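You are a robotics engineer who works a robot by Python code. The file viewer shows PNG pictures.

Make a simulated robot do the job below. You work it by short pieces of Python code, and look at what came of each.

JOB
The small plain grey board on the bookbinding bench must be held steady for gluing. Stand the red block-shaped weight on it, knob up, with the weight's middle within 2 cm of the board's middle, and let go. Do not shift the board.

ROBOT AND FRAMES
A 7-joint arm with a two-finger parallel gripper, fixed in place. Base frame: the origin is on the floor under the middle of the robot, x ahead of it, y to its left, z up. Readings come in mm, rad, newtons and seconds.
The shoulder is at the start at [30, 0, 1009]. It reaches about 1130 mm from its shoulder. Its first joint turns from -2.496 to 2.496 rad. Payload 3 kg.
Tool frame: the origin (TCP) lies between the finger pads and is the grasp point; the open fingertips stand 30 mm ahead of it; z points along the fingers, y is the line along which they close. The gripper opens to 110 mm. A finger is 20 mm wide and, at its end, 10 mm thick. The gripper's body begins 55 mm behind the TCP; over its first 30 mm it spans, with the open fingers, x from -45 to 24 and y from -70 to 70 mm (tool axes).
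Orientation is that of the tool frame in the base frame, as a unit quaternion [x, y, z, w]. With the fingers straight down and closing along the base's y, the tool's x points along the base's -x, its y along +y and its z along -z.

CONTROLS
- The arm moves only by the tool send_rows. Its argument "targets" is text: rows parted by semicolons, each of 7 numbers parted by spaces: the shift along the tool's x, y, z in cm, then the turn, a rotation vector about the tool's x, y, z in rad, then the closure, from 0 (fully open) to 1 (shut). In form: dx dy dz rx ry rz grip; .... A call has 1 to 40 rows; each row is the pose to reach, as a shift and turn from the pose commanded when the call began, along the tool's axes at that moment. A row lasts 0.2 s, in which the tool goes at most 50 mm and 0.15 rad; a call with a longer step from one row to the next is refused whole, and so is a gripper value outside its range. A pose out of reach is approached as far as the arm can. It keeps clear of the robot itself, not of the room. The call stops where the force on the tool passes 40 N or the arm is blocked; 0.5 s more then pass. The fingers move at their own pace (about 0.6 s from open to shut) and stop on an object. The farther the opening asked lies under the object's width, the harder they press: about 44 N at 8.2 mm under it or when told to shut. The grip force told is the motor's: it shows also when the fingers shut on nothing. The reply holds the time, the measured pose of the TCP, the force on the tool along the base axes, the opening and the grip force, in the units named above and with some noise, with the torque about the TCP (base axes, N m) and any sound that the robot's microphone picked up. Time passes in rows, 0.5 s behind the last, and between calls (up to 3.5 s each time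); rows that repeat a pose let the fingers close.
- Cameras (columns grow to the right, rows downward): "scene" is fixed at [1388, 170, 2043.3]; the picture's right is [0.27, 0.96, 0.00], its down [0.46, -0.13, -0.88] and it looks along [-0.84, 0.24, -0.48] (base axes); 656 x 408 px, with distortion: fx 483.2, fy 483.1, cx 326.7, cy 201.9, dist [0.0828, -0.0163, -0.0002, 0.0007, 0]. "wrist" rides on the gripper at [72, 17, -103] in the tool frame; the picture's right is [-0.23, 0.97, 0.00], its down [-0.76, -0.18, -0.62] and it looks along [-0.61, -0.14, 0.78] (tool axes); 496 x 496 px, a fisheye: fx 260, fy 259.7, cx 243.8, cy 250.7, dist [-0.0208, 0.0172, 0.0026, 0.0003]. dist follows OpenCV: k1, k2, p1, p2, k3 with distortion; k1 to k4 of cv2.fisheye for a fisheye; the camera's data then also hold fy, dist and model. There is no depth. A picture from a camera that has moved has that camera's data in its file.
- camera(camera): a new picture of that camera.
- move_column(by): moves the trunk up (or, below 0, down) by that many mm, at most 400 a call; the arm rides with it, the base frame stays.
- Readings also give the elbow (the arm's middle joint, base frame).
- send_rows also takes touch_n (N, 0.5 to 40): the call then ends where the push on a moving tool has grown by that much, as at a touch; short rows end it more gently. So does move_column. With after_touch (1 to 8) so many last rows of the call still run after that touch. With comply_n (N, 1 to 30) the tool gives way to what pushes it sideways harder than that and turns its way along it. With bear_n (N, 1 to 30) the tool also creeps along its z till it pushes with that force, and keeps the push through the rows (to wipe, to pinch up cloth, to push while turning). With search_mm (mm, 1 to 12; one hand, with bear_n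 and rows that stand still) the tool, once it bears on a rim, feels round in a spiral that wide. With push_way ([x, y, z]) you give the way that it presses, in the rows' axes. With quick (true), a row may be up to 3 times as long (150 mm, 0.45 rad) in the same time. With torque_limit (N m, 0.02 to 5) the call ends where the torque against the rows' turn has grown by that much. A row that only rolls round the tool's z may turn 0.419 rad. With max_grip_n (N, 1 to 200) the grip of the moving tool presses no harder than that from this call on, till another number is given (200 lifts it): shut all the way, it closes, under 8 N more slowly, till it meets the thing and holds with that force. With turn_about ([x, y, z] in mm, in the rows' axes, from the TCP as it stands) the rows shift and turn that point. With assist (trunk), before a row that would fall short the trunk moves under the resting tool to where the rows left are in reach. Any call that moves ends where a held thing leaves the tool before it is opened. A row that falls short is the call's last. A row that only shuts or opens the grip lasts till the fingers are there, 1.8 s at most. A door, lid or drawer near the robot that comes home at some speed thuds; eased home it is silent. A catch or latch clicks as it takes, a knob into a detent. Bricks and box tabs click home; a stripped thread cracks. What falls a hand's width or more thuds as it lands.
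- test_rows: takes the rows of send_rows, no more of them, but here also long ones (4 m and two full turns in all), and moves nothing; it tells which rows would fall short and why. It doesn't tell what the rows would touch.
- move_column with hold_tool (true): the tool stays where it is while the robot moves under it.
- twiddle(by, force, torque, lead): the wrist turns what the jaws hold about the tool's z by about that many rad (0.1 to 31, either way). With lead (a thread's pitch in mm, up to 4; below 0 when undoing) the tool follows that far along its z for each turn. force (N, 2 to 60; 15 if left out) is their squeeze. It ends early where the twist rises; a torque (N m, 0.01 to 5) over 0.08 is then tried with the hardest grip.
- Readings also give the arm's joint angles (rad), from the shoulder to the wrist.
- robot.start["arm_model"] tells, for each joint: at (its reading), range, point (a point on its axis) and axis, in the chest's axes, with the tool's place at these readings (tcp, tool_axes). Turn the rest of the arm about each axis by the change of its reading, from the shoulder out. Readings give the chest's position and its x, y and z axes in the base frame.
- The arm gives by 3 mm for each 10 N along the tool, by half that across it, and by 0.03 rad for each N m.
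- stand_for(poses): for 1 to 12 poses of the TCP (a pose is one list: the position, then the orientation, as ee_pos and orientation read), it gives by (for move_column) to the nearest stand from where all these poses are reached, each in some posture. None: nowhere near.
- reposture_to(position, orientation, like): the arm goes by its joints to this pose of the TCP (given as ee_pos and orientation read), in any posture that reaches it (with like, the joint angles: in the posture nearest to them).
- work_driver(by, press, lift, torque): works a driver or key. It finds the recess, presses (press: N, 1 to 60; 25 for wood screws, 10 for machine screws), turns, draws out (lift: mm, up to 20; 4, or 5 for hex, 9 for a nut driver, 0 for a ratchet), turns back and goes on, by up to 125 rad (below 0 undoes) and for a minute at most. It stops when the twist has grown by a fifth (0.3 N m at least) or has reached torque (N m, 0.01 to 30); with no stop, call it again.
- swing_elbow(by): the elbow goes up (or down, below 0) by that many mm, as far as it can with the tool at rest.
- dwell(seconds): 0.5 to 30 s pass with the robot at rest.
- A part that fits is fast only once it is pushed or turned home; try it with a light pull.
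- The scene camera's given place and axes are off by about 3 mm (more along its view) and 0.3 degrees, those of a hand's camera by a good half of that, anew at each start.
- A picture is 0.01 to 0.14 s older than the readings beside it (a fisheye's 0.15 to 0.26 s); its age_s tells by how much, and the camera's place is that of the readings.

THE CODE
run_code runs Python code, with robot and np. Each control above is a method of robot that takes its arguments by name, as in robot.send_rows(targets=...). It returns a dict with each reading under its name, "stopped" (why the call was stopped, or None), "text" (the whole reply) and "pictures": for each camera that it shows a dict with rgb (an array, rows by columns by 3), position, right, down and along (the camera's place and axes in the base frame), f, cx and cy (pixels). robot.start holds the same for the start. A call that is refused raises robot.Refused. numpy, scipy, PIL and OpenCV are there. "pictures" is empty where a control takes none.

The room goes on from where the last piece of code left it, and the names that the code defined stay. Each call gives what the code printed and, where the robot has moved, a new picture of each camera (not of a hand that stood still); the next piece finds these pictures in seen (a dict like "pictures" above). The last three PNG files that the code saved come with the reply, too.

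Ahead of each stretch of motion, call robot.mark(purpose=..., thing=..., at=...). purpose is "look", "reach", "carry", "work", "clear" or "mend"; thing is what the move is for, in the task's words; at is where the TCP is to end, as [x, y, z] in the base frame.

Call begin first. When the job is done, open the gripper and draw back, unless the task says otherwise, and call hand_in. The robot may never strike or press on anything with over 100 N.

Request:
begin()

```text
The code runs in /workdir/runs/start0.
clock: 0.0
ee_pos: [356.5, 97.6, 1424.0]
orientation: [0.0, 1.0, 0.001, 0.0]
wrist_force: [-0.4, -0.5, 0.0]
wrist_torque: [-0.02, 0.0, 0.02]
grip_width: 110.1
grip_force: 0.0
joint angles: [-0.586, -0.014, 0.126, 0.279, -0.284, 0.684, 0.463]
elbow: [146.2, -10.2, 1629.1]
trunk travel left (down, up): [-387.0, 103.0]
chest position: [1.0, 0.1, 1091.8]
chest axes: [[1.0, 0.0, -0.0003], [0.0, 1.0, 0.0], [0.0003, 0.0, 1.0]]
at 0 s; pictures: scene, wrist
```

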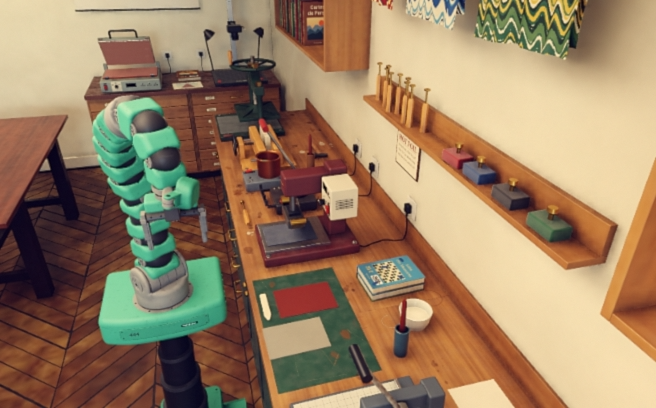

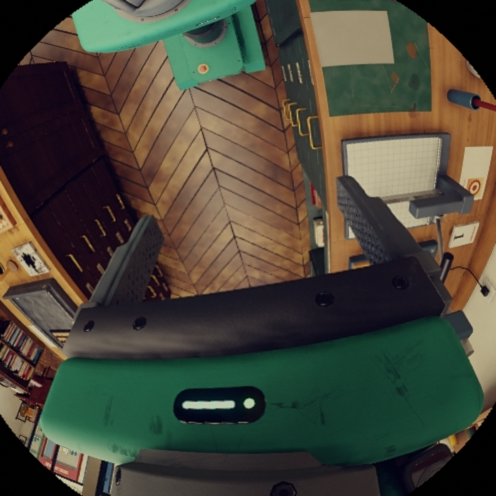

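```python
from PIL import Image
import cv2, json
s=robot.start
print({k:v for k,v in s.items() if k not in('pictures','text')})
for k,p in s['pictures'].items():
    print(k,{a:b for a,b in p.items() if a!='rgb'})
def crop(rgb,box,sc,name):
    im=Image.fromarray(rgb).crop(box); im=im.resize((im.width*sc,im.height*sc),Image.BICUBIC); im.save(name)
# average several
ims=[robot.camera(camera='scene')['pictures']['scene']['rgb'].astype(float) for i in range(6)]
S0=np.mean(ims,0).round().astype(np.uint8)
crop(S0,(420,120,620,280),6,'a.png')
crop(S0,(240,250,440,408),6,'b.png')
crop(S0,(0,0,656,408),2,'c.png')
```

```text
{'stopped': None, 'clock': 0.0, 'ee_pos': [356.5, 97.6, 1424.0], 'orientation': [0.0, 1.0, 0.001, 0.0], 'wrist_force': [-0.4, -0.5, 0.0], 'wrist_torque': [-0.02, 0.0, 0.02], 'grip_width': 110.1, 'grip_force': 0.0, 'joint angles': [-0.586, -0.014, 0.126, 0.279, -0.284, 0.684, 0.463], 'elbow': [146.2, -10.2, 1629.1], 'trunk travel left (down, up)': [-387.0, 103.0], 'chest position': [1.0, 0.1, 1091.8], 'chest axes': [[1.0, 0.0, -0.0003], [0.0, 1.0, 0.0], [0.0003, 0.0, 1.0]], 'arm_model': {'at': [-0.58591, -0.01466, 0.12549, 0.2796, -0.28362, 0.68382, 0.46321], 'range': [[-2.46091, 2.46091], [-0.41888, 0.64577], [-0.62832, 0.62832], [-0.29671, 0.64577], [-2.86234, 2.86234], [-0.68068, 0.68068], [-3.00197, 3.00197]], 'point': [[29.7, 0.0, -83.5], [27.0, -1.7, 145.4], [26.7, -12.7, 288.6], [145.1, -8.8, 535.7], [202.2, 19.8, 569.0], [356.1, 96.6, 527.9], [356.1, 96.6, 467.9]], 'axis': [[0.0003, 0.0, -1.0], [-1.6588, 2.4997, -0.0005], [1.6648, 1.1048, 0.088], [-2.1789, 3.2043, 0.9925], [0.7932, 0.3961, 0.4625], [-1.3403, 2.684, -0.0002], [0.0003, 0.0001, -1.0]], 'slides': [False, False, False, False, False, False, False], 'tcp': [356.1, 96.6, 332.9], 'tool_axes':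 [[-1.0, 0.0001, -0.0003], [0.0001, 1.0, 0.0001], [0.0003, 0.0001, -1.0]]}}
scene {'position': array([1388. ,  170. , 2043.3]), 'right': array([0.2707, 0.9627, 0.    ]), 'down': array([ 0.4626, -0.1301, -0.877 ]), 'along': array([-0.8442,  0.2374, -0.4806]), 'f': 483.2, 'cx': 326.7, 'cy': 201.9, 'fy': 483.1, 'dist': array([ 0.0828, -0.0163, -0.0002,  0.0007,  0.    ]), 'model': 'radial', 'age_s': 0.118}
wrist {'position': array([ 284.9,  113.6, 1525.4]), 'right': array([2.285e-01, 9.735e-01, 7.000e-04]), 'down': array([ 0.7606, -0.1791,  0.6239]), 'along': array([ 0.6076, -0.142 , -0.7814]), 'f': 260.0, 'cx': 243.8, 'cy': 250.7, 'fy': 259.7, 'dist': array([-0.0208,  0.0172,  0.0026,  0.0003]), 'model': 'fisheye', 'age_s': 0.163}
at 0 s; pictures: a.png, b.png, c.png
```

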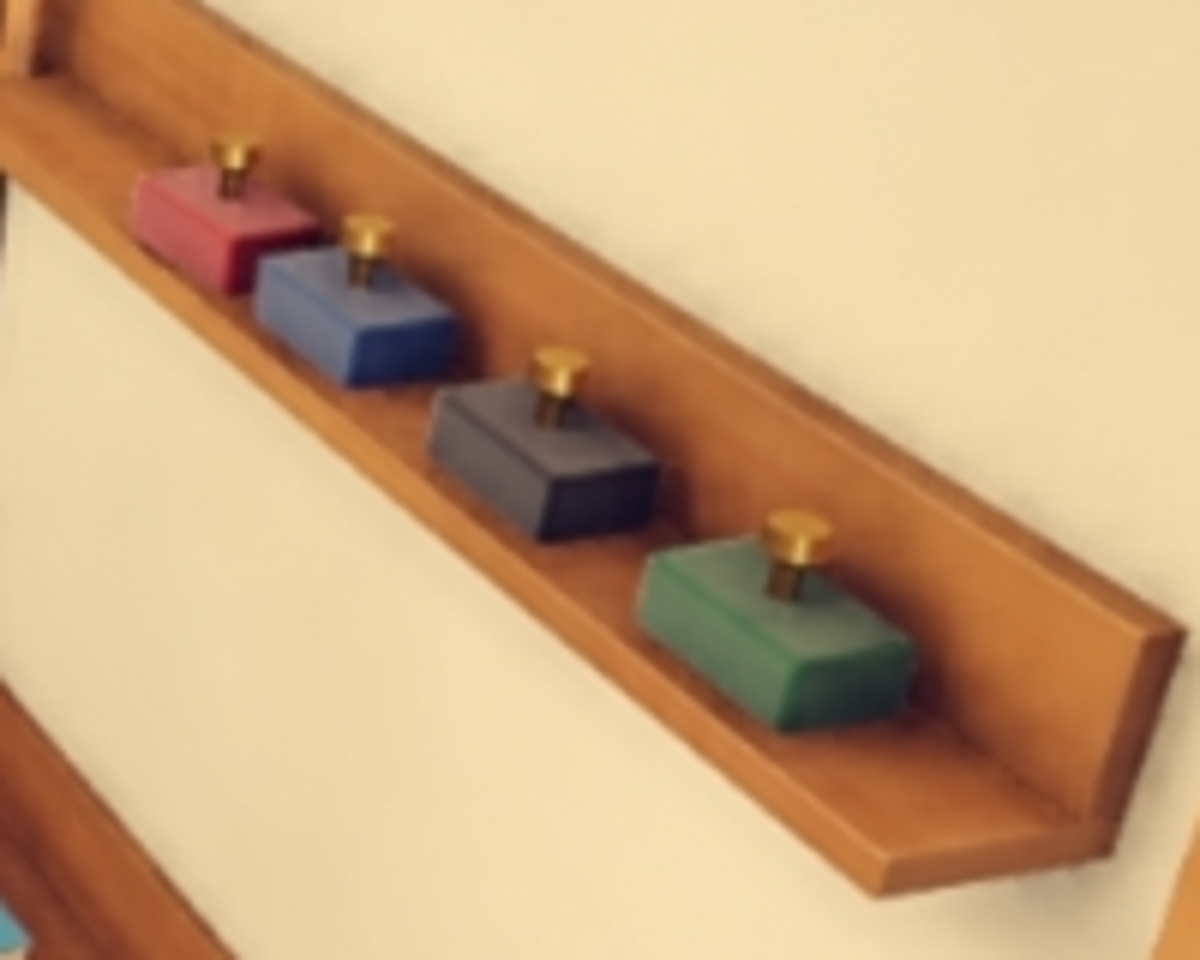

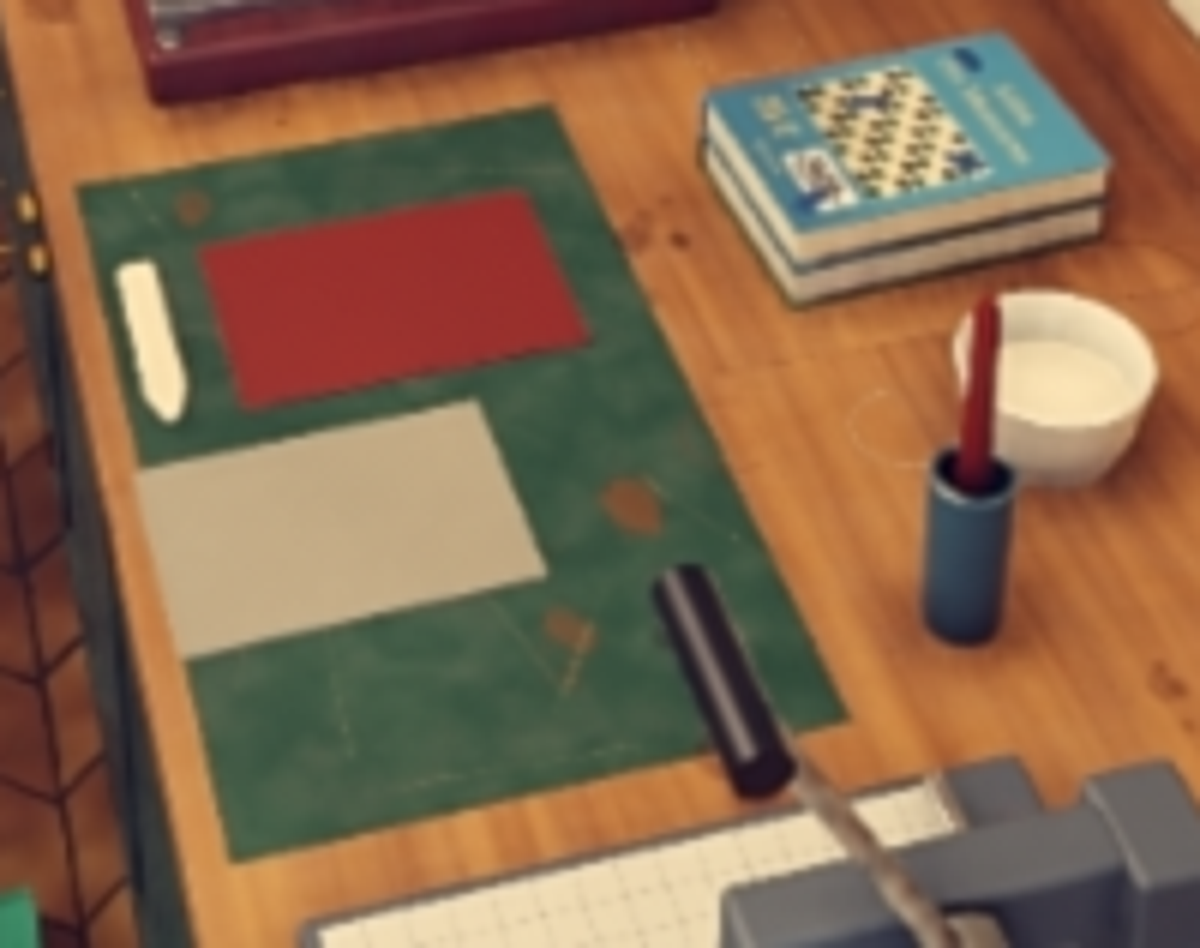

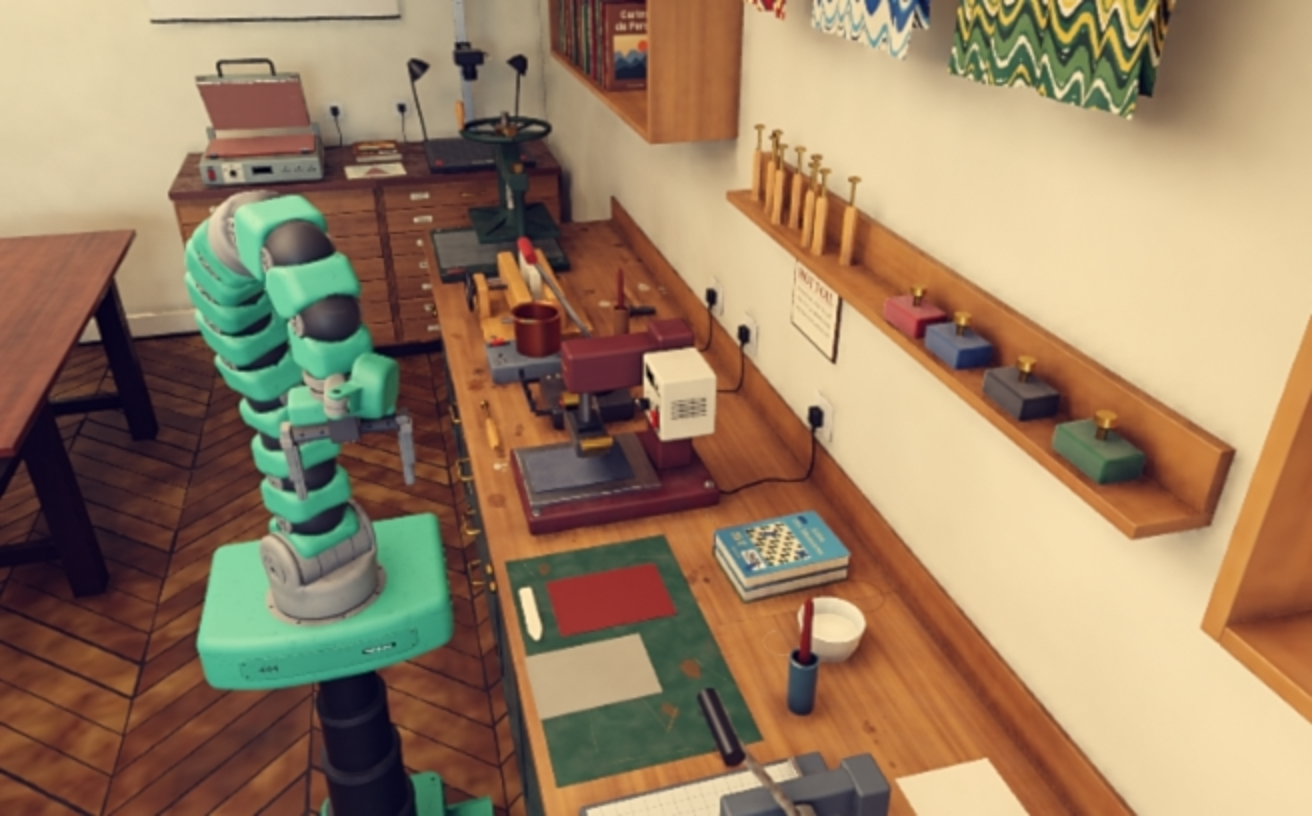

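```python
def snap(cam,n=5):
    ps=[robot.camera(camera=cam)['pictures'][cam] for i in range(n)]
    p=dict(ps[-1]); p['rgb']=np.mean([q['rgb'].astype(float) for q in ps],0).round().astype(np.uint8)
    for k in('position','right','down','along'): p[k]=np.mean([q[k] for q in ps],0)
    return p
W0=snap('wrist'); SC=dict(s['pictures']['scene']); SC['rgb']=S0
print({a:b for a,b in W0.items() if a!='rgb'})
crop(W0['rgb'],(296,0,496,160),6,'a.png')
crop(W0['rgb'],(0,0,496,496),2,'b.png')
def ray(p,uv):
    K=np.array([[p['f'],0,p['cx']],[0,p['fy'],p['cy']],[0,0,1.]])
    pt=np.array([[uv]],float)
    if p['model']=='fisheye': n=cv2.fisheye.undistortPoints(pt,K,np.array(p['dist']))[0,0]
    else: n=cv2.undistortPoints(pt,K,np.array(p['dist']))[0,0]
    d=n[0]*p['right']+n[1]*p['down']+p['along']
    return np.array(p['position'],float),d/np.linalg.norm(d)
def proj(p,X):
    X=np.atleast_2d(np.array(X,float))-p['position']
    C=np.stack([X@p['right'],X@p['down'],X@p['along']],1)
    K=np.array([[p['f'],0,p['cx']],[0,p['fy'],p['cy']],[0,0,1.]])
    if p['model']=='fisheye':
        r=np.hypot(C[:,0],C[:,1]); th=np.arctan2(r,C[:,2]); k=p['dist']
        td=th*(1+k[0]*th**2+k[1]*th**4+k[2]*th**6+k[3]*th**8)
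        return np.stack([p['f']*td*C[:,0]/r+p['cx'],p['fy']*td*C[:,1]/r+p['cy']],1)
    return cv2.projectPoints(C,np.zeros(3),np.zeros(3),K,np.array(p['dist']))[0][:,0]
def tri(*rs):
    A=sum(np.eye(3)-np.outer(d,d) for o,d in rs); b=sum((np.eye(3)-np.outer(d,d))@o for o,d in rs)
    X=np.linalg.solve(A,b); return X,[round(float(np.linalg.norm(np.cross(X-o,d))),1) for o,d in rs]
def hit(r,ax,v):
    o,d=r; return o+d*(v-o[ax])/d[ax]
def un(xy,box,sc): return (box[0]+(xy[0]+.5)/sc-.5, box[1]+(xy[1]+.5)/sc-.5)
np.set_printoptions(precision=3,suppress=True)
```

```text
{'position': array([ 284.9,  113.6, 1525.4]), 'right': array([2.285e-01, 9.735e-01, 7.000e-04]), 'down': array([ 0.7606, -0.1791,  0.6239]), 'along': array([ 0.6076, -0.142 , -0.7814]), 'f': 260.0, 'cx': 243.8, 'cy': 250.7, 'fy': 259.7, 'dist': array([-0.0208,  0.0172,  0.0026,  0.0003]), 'model': 'fisheye', 'age_s': 0.163}
at 0 s; pictures: a.png, b.png
```

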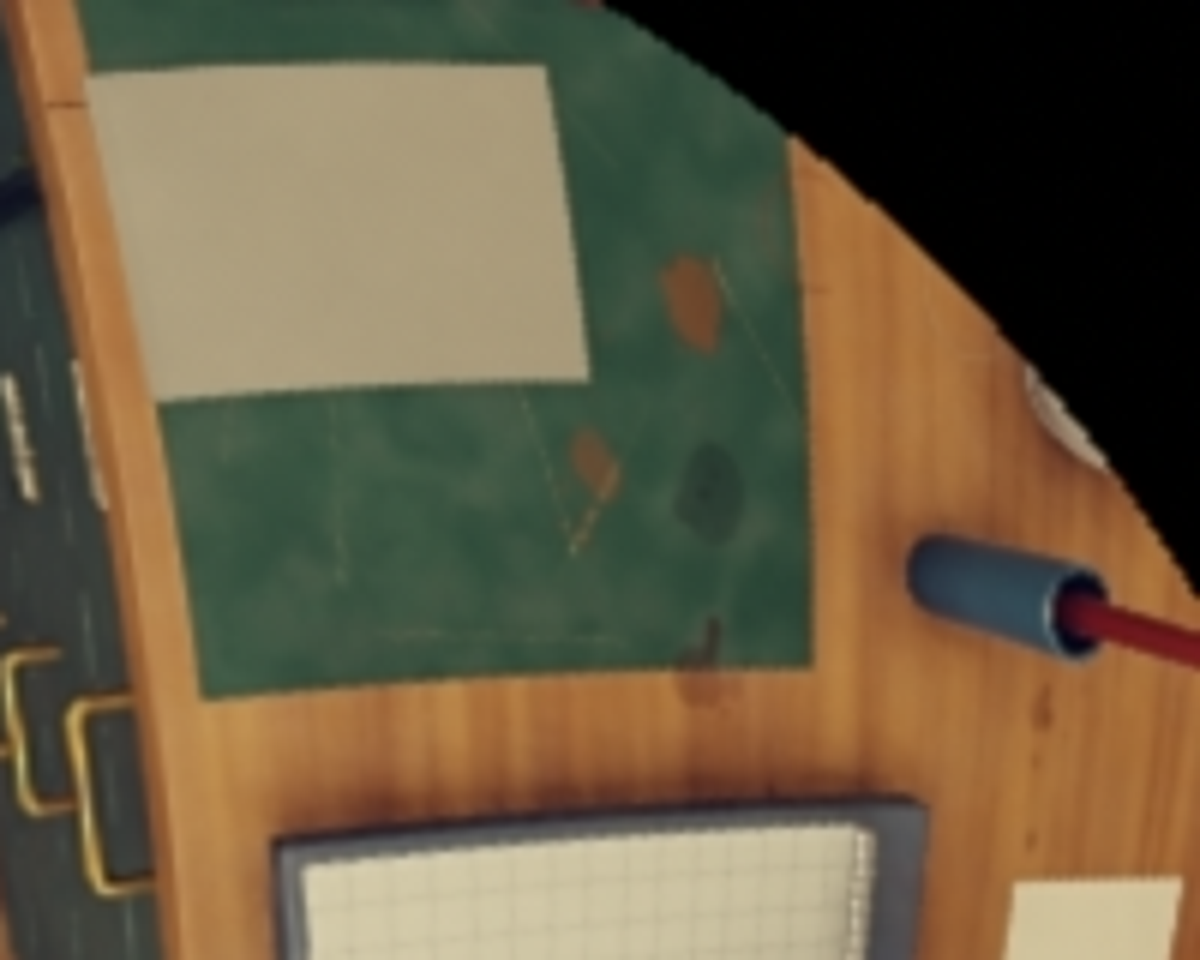

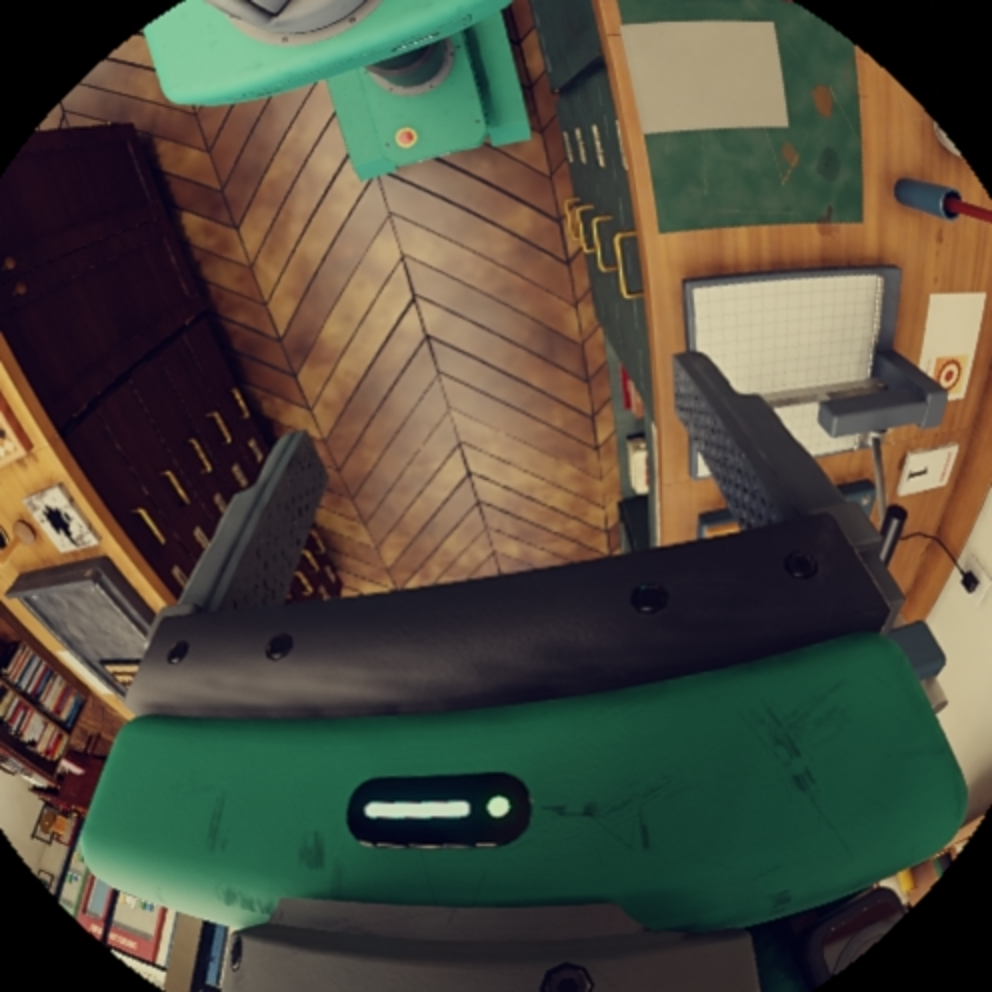

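```python
bs=(240,250); bw=(296,0)
pairs={'b1':((137,471),(87,75)),'b2':((477,398),(547,65)),'b3':((548,574),(591,381)),'b4':((186,660),(158,402)),'m1':((231,863),(202,700)),'m2':((851,719),(814,666)),'spot':((633,505),(694,302)),'scr':((567,692),(573,553)),'cup':((972,473),(1080,610))}
P={}
for k,(a,b) in pairs.items():
    P[k],e=tri(ray(SC,un(a,bs,6)),ray(W0,un(b,bw,6))); print(k,P[k],e)
zb=np.mean([P[k][2] for k in('b1','b2','b3','b4')]); print(zb, np.mean([P[k] for k in('b1','b2','b3','b4')],0))
for k in('b1','b2','b3','b4','m1','m2'):
    a,b=pairs[k]; print(k,hit(ray(SC,un(a,bs,6)),2,zb),hit(ray(W0,un(b,bw,6)),2,zb))
# bench back edge
for q in [(612,218),(815,483),(1000,722),(1075,812)]:
    print('back',hit(ray(SC,un(q,(0,0),2)),2,zb-3))
ba=(420,120)
for Y in (850,880,900,920,950):
    c=hit(ray(SC,un((1112,852),ba,6)),1,Y); t=hit(ray(SC,un((1186,627),ba,6)),1,Y)
    f=hit(ray(SC,un((880,897),ba,6)),2,c[2]); ft=hit(ray(SC,un((884,860),ba,6)),1,f[1])
    r=hit(ray(SC,un((228,295),ba,6)),2,ft[2])
    print(Y,c,t,f,ft,r)
```

```text
b1 [151.833 295.209 891.895] [1.1, 1.1]
b2 [148.963 491.127 893.245] [0.1, 0.1]
b3 [287.097 493.702 890.301] [0.2, 0.2]
b4 [289.674 298.563 887.081] [0.8, 0.8]
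m1 [417.75  298.394 885.191] [0.9, 0.9]
m2 [417.809 615.088 885.923] [0.0, 0.0]
spot [249.663 552.917 888.533] [0.3, 0.3]
scr [363.802 480.796 886.235] [0.8, 0.8]
cup [369.083 694.886 984.869] [0.3, 0.3]
890.6304248878848 [219.392 394.65  890.63 ]
b1 [151.062 294.272 890.63 ] [151.277 296.708 890.63 ]
b2 [146.234 491.763 890.63 ] [148.36 492.8  890.63]
b3 [287.581 493.39  890.63 ] [287.034 493.76  890.63 ]
b4 [293.396 297.39  890.63 ] [289.507 298.351 890.63 ]
m1 [422.633 296.923 890.63 ] [416.521 297.728 890.63 ]
m2 [421.771 613.256 890.63 ] [416.826 611.422 890.63 ]
back [-2111.141   987.634   887.63 ]
back [-207.089  980.087  887.63 ]
back [480.686 977.646 887.63 ]
back [646.674 983.701 887.63 ]
850 [ 819.595  850.    1519.914] [ 818.949  850.    1598.532] [ 821.389  769.239 1519.914] [ 819.159  769.239 1531.693] [ 411.911  784.229 1531.693]
880 [ 794.519  880.    1496.823] [ 793.844  880.    1578.909] [ 796.392  795.676 1496.823] [ 794.063  795.676 1509.122] [ 368.849  811.328 1509.122]
900 [ 777.801  900.    1481.429] [ 777.107  900.    1565.828] [ 779.727  813.301 1481.429] [ 777.332  813.301 1494.074] [ 340.14   829.393 1494.074]
920 [ 761.083  920.    1466.036] [ 760.37   920.    1552.747] [ 763.062  830.926 1466.036] [ 760.601  830.926 1479.027] [ 311.432  847.459 1479.027]
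950 [ 736.007  950.    1442.945] [ 735.265  950.    1533.124] [ 738.064  857.363 1442.945] [ 735.506  857.363 1456.456] [ 268.369  874.557 1456.456]
at 0 s; pictures: none, as the robot has not moved
```

```python
SC=snap('scene',12)
crop(SC['rgb'],(435,135,505,195),16,'a.png')
crop(SC['rgb'],(515,195,625,280),11,'b.png')
crop(SC['rgb'],(280,80,480,280),5,'c.png')
```

```text
at 0 s; pictures: a.png, b.png, c.png
```

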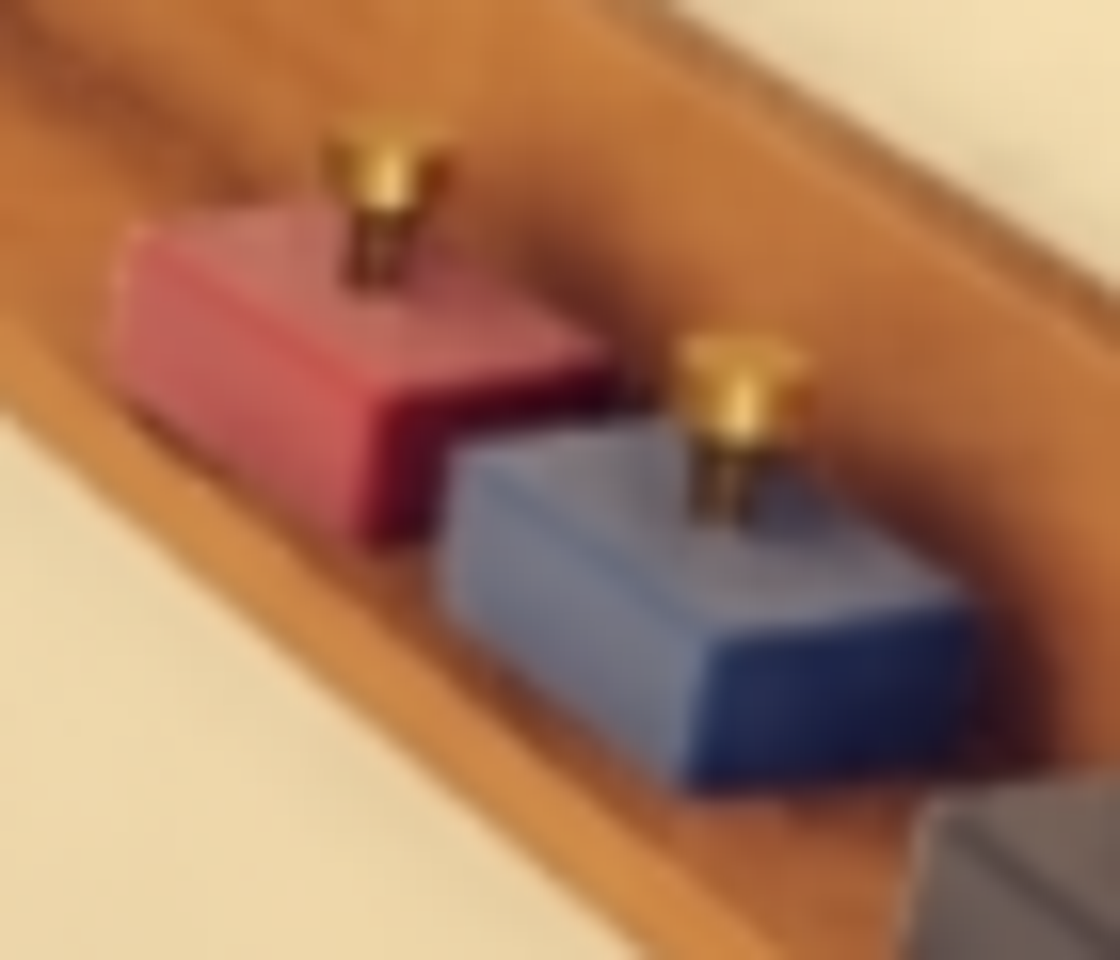

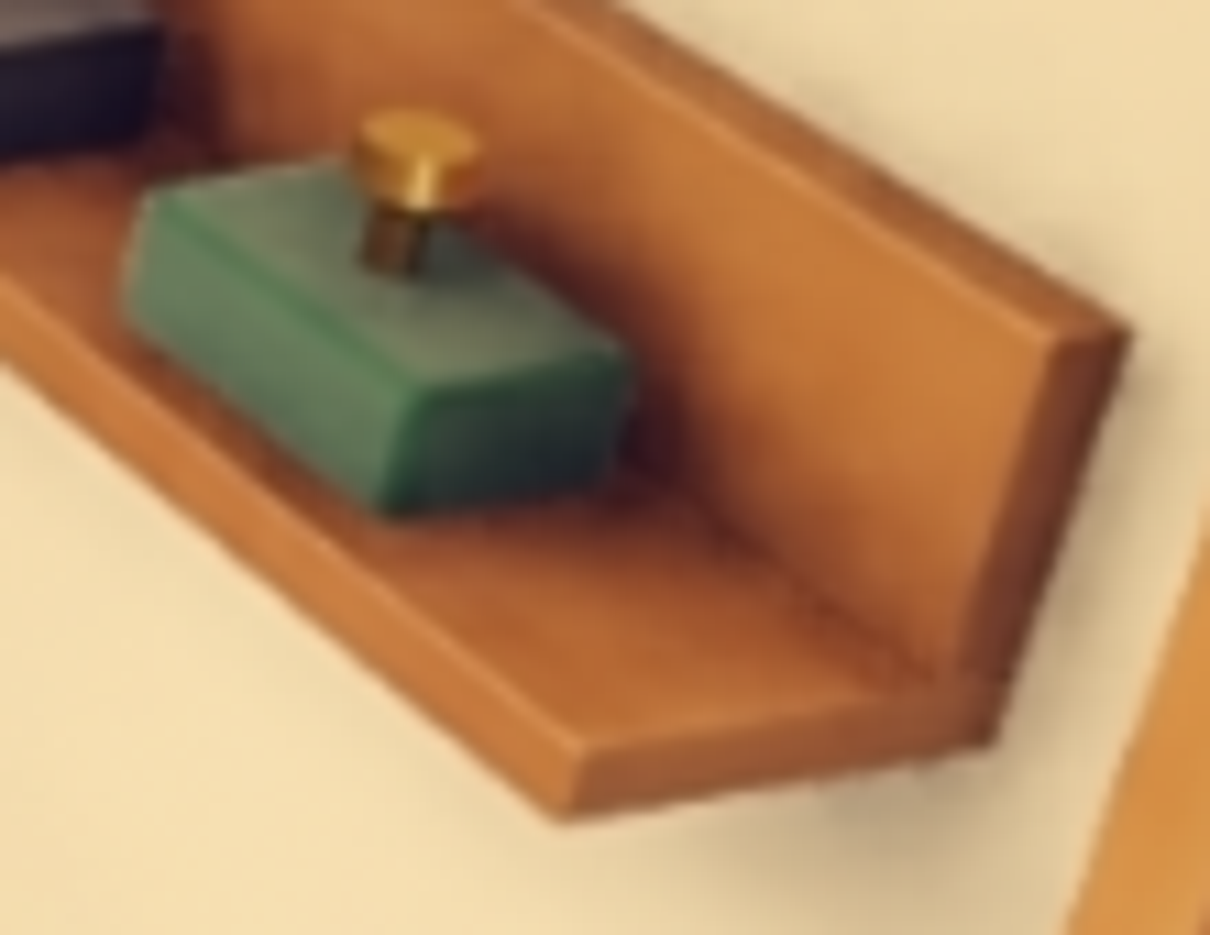

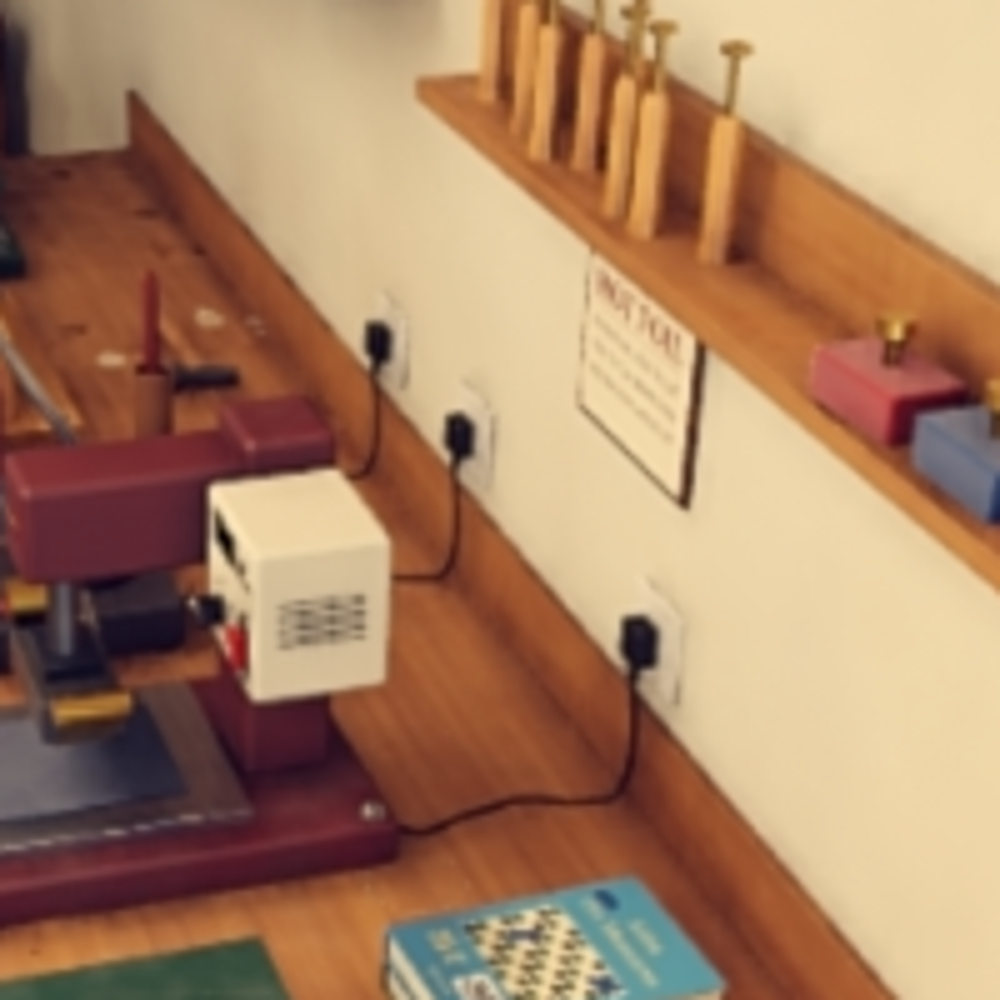

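```python
from scipy.spatial.transform import Rotation as Rot, Slerp
for q in [(131,150),(450,590),(625,785),(825,995)]:
    print('back',hit(ray(SC,un(q,(280,80),5)),2,886))
A=lambda q: ray(SC,un(q,(435,135),16)); B=lambda q: ray(SC,un(q,(515,195),11))
for Y in (960,975,990):
    c=hit(B((995,745)),1,Y); t=hit(B((1133,325)),1,Y); f=hit(B((565,826)),2,c[2]); ft=hit(B((580,755)),1,f[1])
    r=hit(A((365,555)),2,ft[2]); rt=hit(A((380,398)),1,r[1]); r2=hit(A((618,355)),2,rt[2]); r3=hit(A((130,232)),2,rt[2])
    mid=(r2+r3)/2; kt=hit(A((388,138)),1,mid[1]); kl=hit(A((325,160)),0,mid[0]); kr=hit(A((450,155)),0,mid[0])
    bl=hit(A((455,450)),2,rt[2])
    print(Y,'shelf',ft,t,'\n red',r,rt,r2,r3,'\n mid',mid,'knobtop',kt,'dia',125/16/483*((kt-SC['position'])@SC['along']),'blue',bl)
def Rg(tilt,yaw=0):
    # fingers point toward +y (turned by yaw about z), tilt = angle under the horizontal; camera side (tool x) up
    t=np.radians(tilt); z=np.array([0,np.cos(t),-np.sin(t)]); x=np.array([0,np.sin(t),np.cos(t)]); y=np.cross(z,x)
    return Rot.from_euler('z',yaw,degrees=True)*Rot.from_matrix(np.stack([x,y,z],1))
flip=Rot.from_euler('z',180,degrees=True)
for tilt in (20,30,45,60,75):
  for fl in (0,1):
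    R=Rg(tilt)*(flip if fl else Rot.identity())
    print(tilt,fl,'grasp',robot.stand_for(poses=[[190,925,1500]+list(R.as_quat())])['text'])
  for yaw in (0,-30,-60,-90):
    print('   place',yaw,robot.stand_for(poses=[[219,395,955]+list(Rg(tilt,yaw).as_quat())])['text'])
```

```text
back [-2095.917   984.318   886.   ]
back [-629.681  962.963  886.   ]
back [-246.591  985.305  886.   ]
back [  68.348 1011.65   886.   ]
960 shelf [ 728.6    865.698 1449.385] [ 727.508  960.    1526.926] 
 red [ 257.586  880.789 1449.385] [ 255.005  880.789 1479.174] [ 249.607  931.139 1479.174] [ 172.552  874.637 1479.174] 
 mid [ 211.08   902.888 1479.174] knobtop [ 209.865  902.888 1509.135] dia 23.053964887993036 blue [ 279.092  882.02  1479.174]
975 shelf [ 716.08   878.908 1438.108] [ 714.967  975.    1517.121] 
 red [ 236.122  894.285 1438.108] [ 233.493  894.285 1468.462] [ 227.992  945.591 1468.462] [ 149.474  888.016 1468.462] 
 mid [ 188.733  916.804 1468.462] knobtop [ 187.496  916.804 1498.993] dia 23.49169839852453 blue [ 258.037  895.539 1468.462]
990 shelf [ 703.56   892.117 1426.831] [ 702.426  990.    1507.317] 
 red [ 214.659  907.781 1426.831] [ 211.98   907.781 1457.751] [ 206.377  960.043 1457.751] [ 126.396  901.396 1457.751] 
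 mid [ 166.386  930.719 1457.751] knobtop [ 165.126  930.719 1488.851] dia 23.92943190905606 blue [ 236.982  909.058 1457.751]
20 0 grasp by: None
20 1 grasp by: None
   place 0 by: None
   place -30 by: None
   place -60 by: 100.0
   place -90 by: 0.0
30 0 grasp by: None
30 1 grasp by: None
   place 0 by: None
   place -30 by: None
   place -60 by: -300.0
   place -90 by: 0.0
45 0 grasp by: None
45 1 grasp by: None
   place 0 by: -300.0
   place -30 by: -300.0
   place -60 by: -200.0
   place -90 by: 0.0
60 0 grasp by: None
60 1 grasp by: None
   place 0 by: -100.0
   place -30 by: -200.0
   place -60 by: -100.0
   place -90 by: 0.0
75 0 grasp by: None
75 1 grasp by: None
   place 0 by: 0.0
   place -30 by: 0.0
   place -60 by: 0.0
   place -90 by: 0.0
at 0 s; pictures: scene, wrist
```

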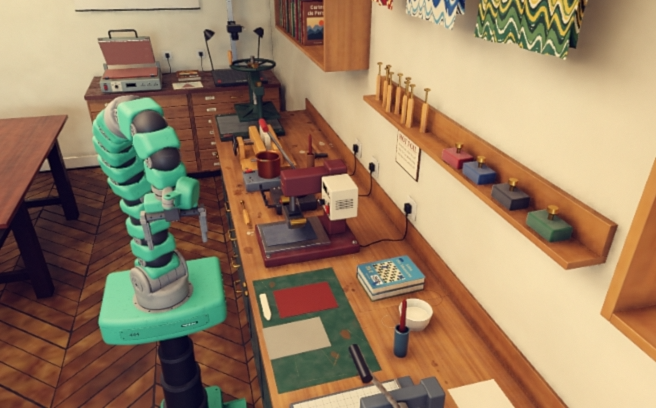

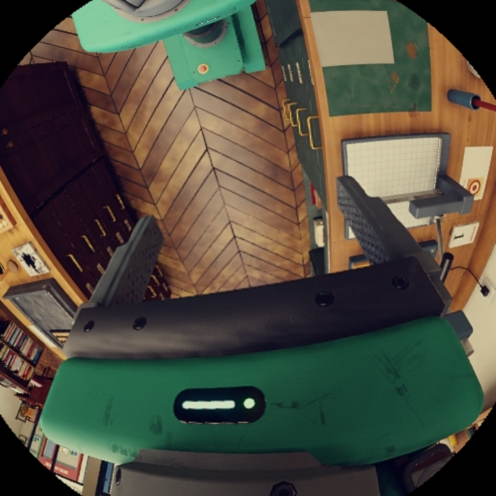

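```python
import time
def sf(p,R): 
    return robot.stand_for(poses=[list(map(float,p))+list(map(float,R.as_quat()))])['by']
t0=time.time()
for tilt in (-10,0,10,20,30,45):
    for yaw in (0,-10):
        print(tilt,yaw,[(y,sf([190,y,1495],Rg(tilt,yaw))) for y in (820,860,890,920,950)])
print(time.time()-t0)
im=SC['rgb'][180:408,350:600].astype(float)
g=im@[.5,.4,.1]; g=np.clip((g-70)/(170-70),0,1)*255
Image.fromarray(g.astype(np.uint8)).resize((1250,1140),Image.BICUBIC).save('a.png')
crop(W0['rgb'],(396,150,496,350),6,'b.png')
```

```text
-10 0 [(820, 100.0), (860, 100.0), (890, 100.0), (920, 100.0), (950, 100.0)]
-10 -10 [(820, 100.0), (860, 100.0), (890, 100.0), (920, 100.0), (950, 100.0)]
0 0 [(820, 100.0), (860, 100.0), (890, 100.0), (920, 100.0), (950, None)]
0 -10 [(820, 100.0), (860, 100.0), (890, 100.0), (920, 100.0), (950, 100.0)]
10 0 [(820, 100.0), (860, 100.0), (890, 100.0), (920, 100.0), (950, None)]
10 -10 [(820, 100.0), (860, 100.0), (890, 100.0), (920, 100.0), (950, None)]
20 0 [(820, 100.0), (860, 100.0), (890, 100.0), (920, None), (950, None)]
20 -10 [(820, 100.0), (860, 100.0), (890, 100.0), (920, None), (950, None)]
30 0 [(820, 100.0), (860, 100.0), (890, None), (920, None), (950, None)]
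30 -10 [(820, 100.0), (860, 100.0), (890, None), (920, None), (950, None)]
45 0 [(820, None), (860, None), (890, None), (920, None), (950, None)]
45 -10 [(820, None), (860, None), (890, None), (920, None), (950, None)]
12.08735466003418
at 0 s; pictures: scene, wrist, a.png, b.png
```

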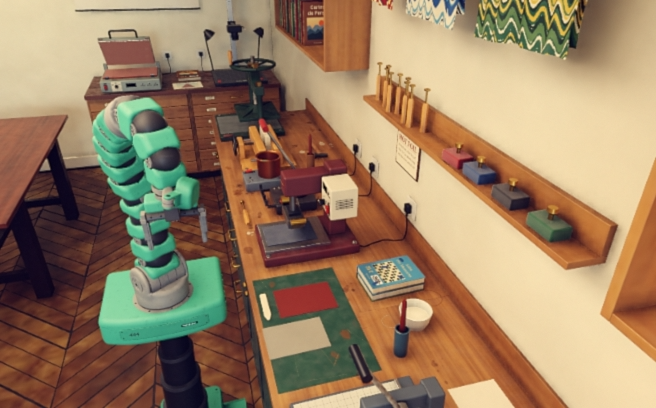

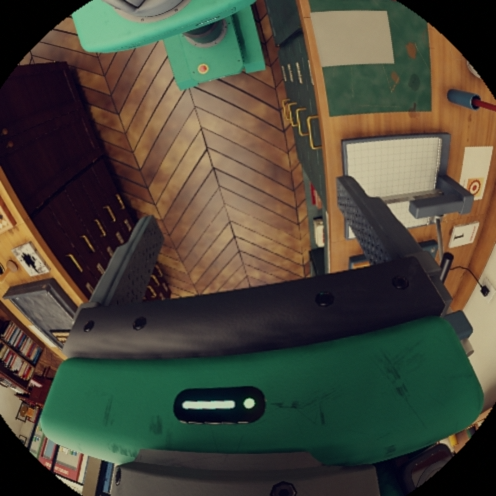

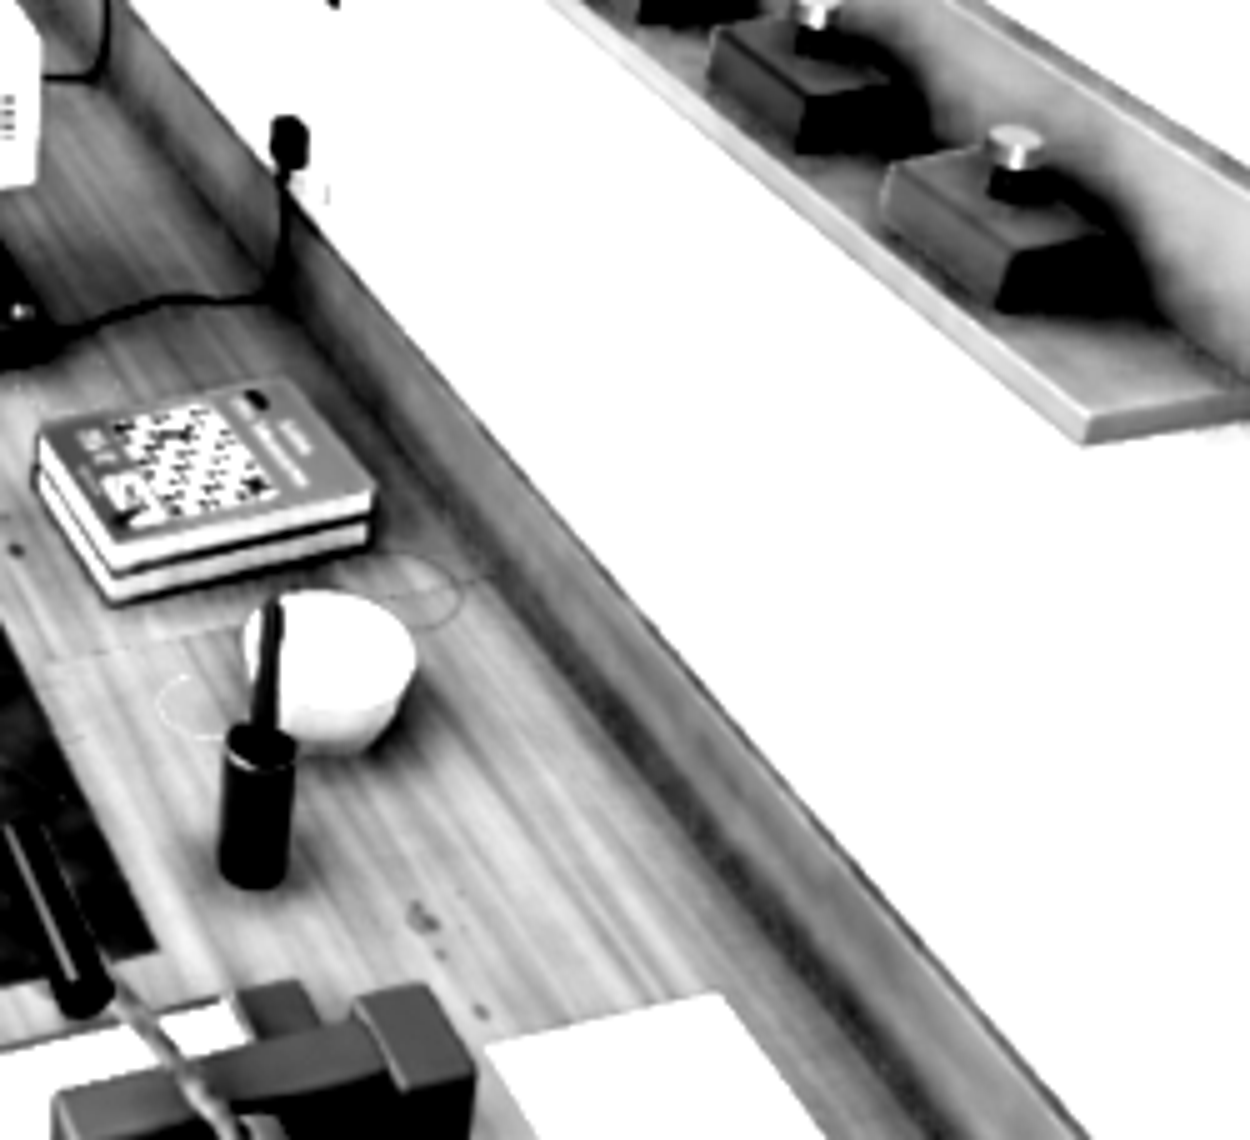

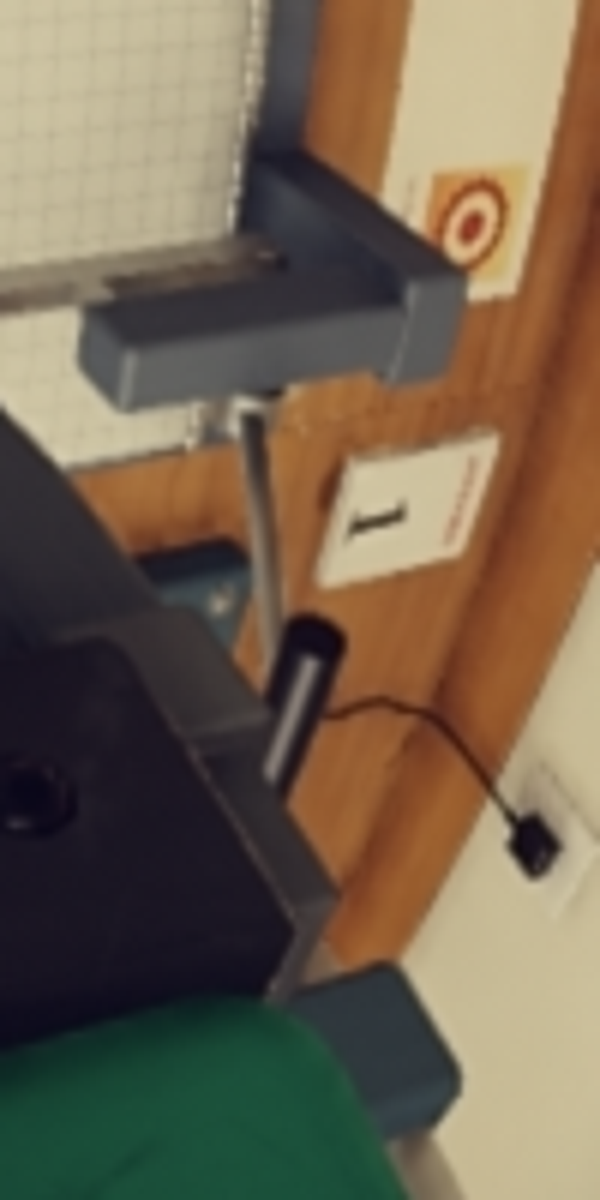

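```python
for q in [(240,235),(420,470),(620,730),(780,935),(935,1130)]:
    print('back',hit(ray(SC,un(q,(350,180),5)),2,886))
for q in [(590,230),(500,550),(440,690),(360,880)]:
    print('backW',hit(ray(W0,un(q,(396,150),6)),2,886))
# top edge of upstand as intersection of two planes
def plane(p,a,b):
    o,d1=ray(p,a); _,d2=ray(p,b); return o,(d1+d2)/2
for a,b in [((620,550),(590,570)),((1080,1130),(410,950)),((340,255),(500,760))]:
    o1,d1=ray(SC,un(a,(350,180),5)); o2,d2=ray(W0,un(b,(396,150),6))
    t=np.linalg.solve(np.stack([d1[1:],-d2[1:]],1),(o2-o1)[1:]); print('top edge',(o1+t[0]*d1)[1:])
print('lever base of grip',tri(ray(SC,un((765,775),bs,6)),ray(W0,un((310,635),(396,150),6))))
print('lever tip',tri(ray(SC,un((682,580),bs,6)),ray(W0,un((310,635),(396,150),6))))
print('cutter top corner',tri(ray(SC,un((1168,765),bs,6)),ray(W0,un((465,275),(396,150),6))))
print('cutter arm corner',tri(ray(SC,un((725,893),bs,6)),ray(W0,un((130,350),(396,150),6))))
print('press base',hit(ray(SC,un((155,103),bs,6)),2,886),hit(ray(SC,un((720,10),bs,6)),2,886))
print('brush top',hit(ray(SC,un((988,295),bs,6)),0,369))
for tilt in (5,15):
    print(tilt,[(yaw,sf([219,395,950],Rg(tilt,yaw))) for yaw in range(-180,180,15)])
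```

```text
back [-332.414  988.823  886.   ]
back [ 28.791 985.561 886.   ]
back [323.618 982.986 886.   ]
back [503.841 982.493 886.   ]
back [644.781 983.439 886.   ]
backW [703.262 979.564 886.   ]
backW [962.468 990.628 886.   ]
backW [1098.012  983.846  886.   ]
backW [1325.634  992.501  886.   ]
top edge [1043.1    936.905]
top edge [993.929 972.127]
top edge [1009.355  953.521]
lever base of grip (array([ 669.504,  474.248, 1177.628]), [12.0, 12.0])
lever tip (array([ 623.392,  445.583, 1222.704]), [2.8, 2.8])
cutter top corner (array([ 612.309,  672.895, 1047.58 ]), [1.1, 1.1])
cutter arm corner (array([ 623.049,  470.399, 1047.673]), [0.1, 0.1])
press base [-192.093  359.979  886.   ] [-192.641  757.804  886.   ]
brush top [ 369.     694.881 1100.917]
5 [(-180, None), (-165, None), (-150, 100.0), (-135, 0.0), (-120, 0.0), (-105, 0.0), (-90, 0.0), (-75, 0.0), (-60, 100.0), (-45, None), (-30, None), (-15, None), (0, 100.0), (15, 0.0), (30, 0.0), (45, 0.0), (60, 0.0), (75, 0.0), (90, 0.0), (105, None), (120, None), (135, None), (150, None), (165, None)]
15 [(-180, None), (-165, 100.0), (-150, 0.0), (-135, 0.0), (-120, 0.0), (-105, 0.0), (-90, 0.0), (-75, 0.0), (-60, 100.0), (-45, None), (-30, None), (-15, None), (0, None), (15, 100.0), (30, 0.0), (45, 0.0), (60, 0.0), (75, 0.0), (90, 0.0), (105, 0.0), (120, None), (135, None), (150, None), (165, None)]
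at 0 s; pictures: scene, wrist
```

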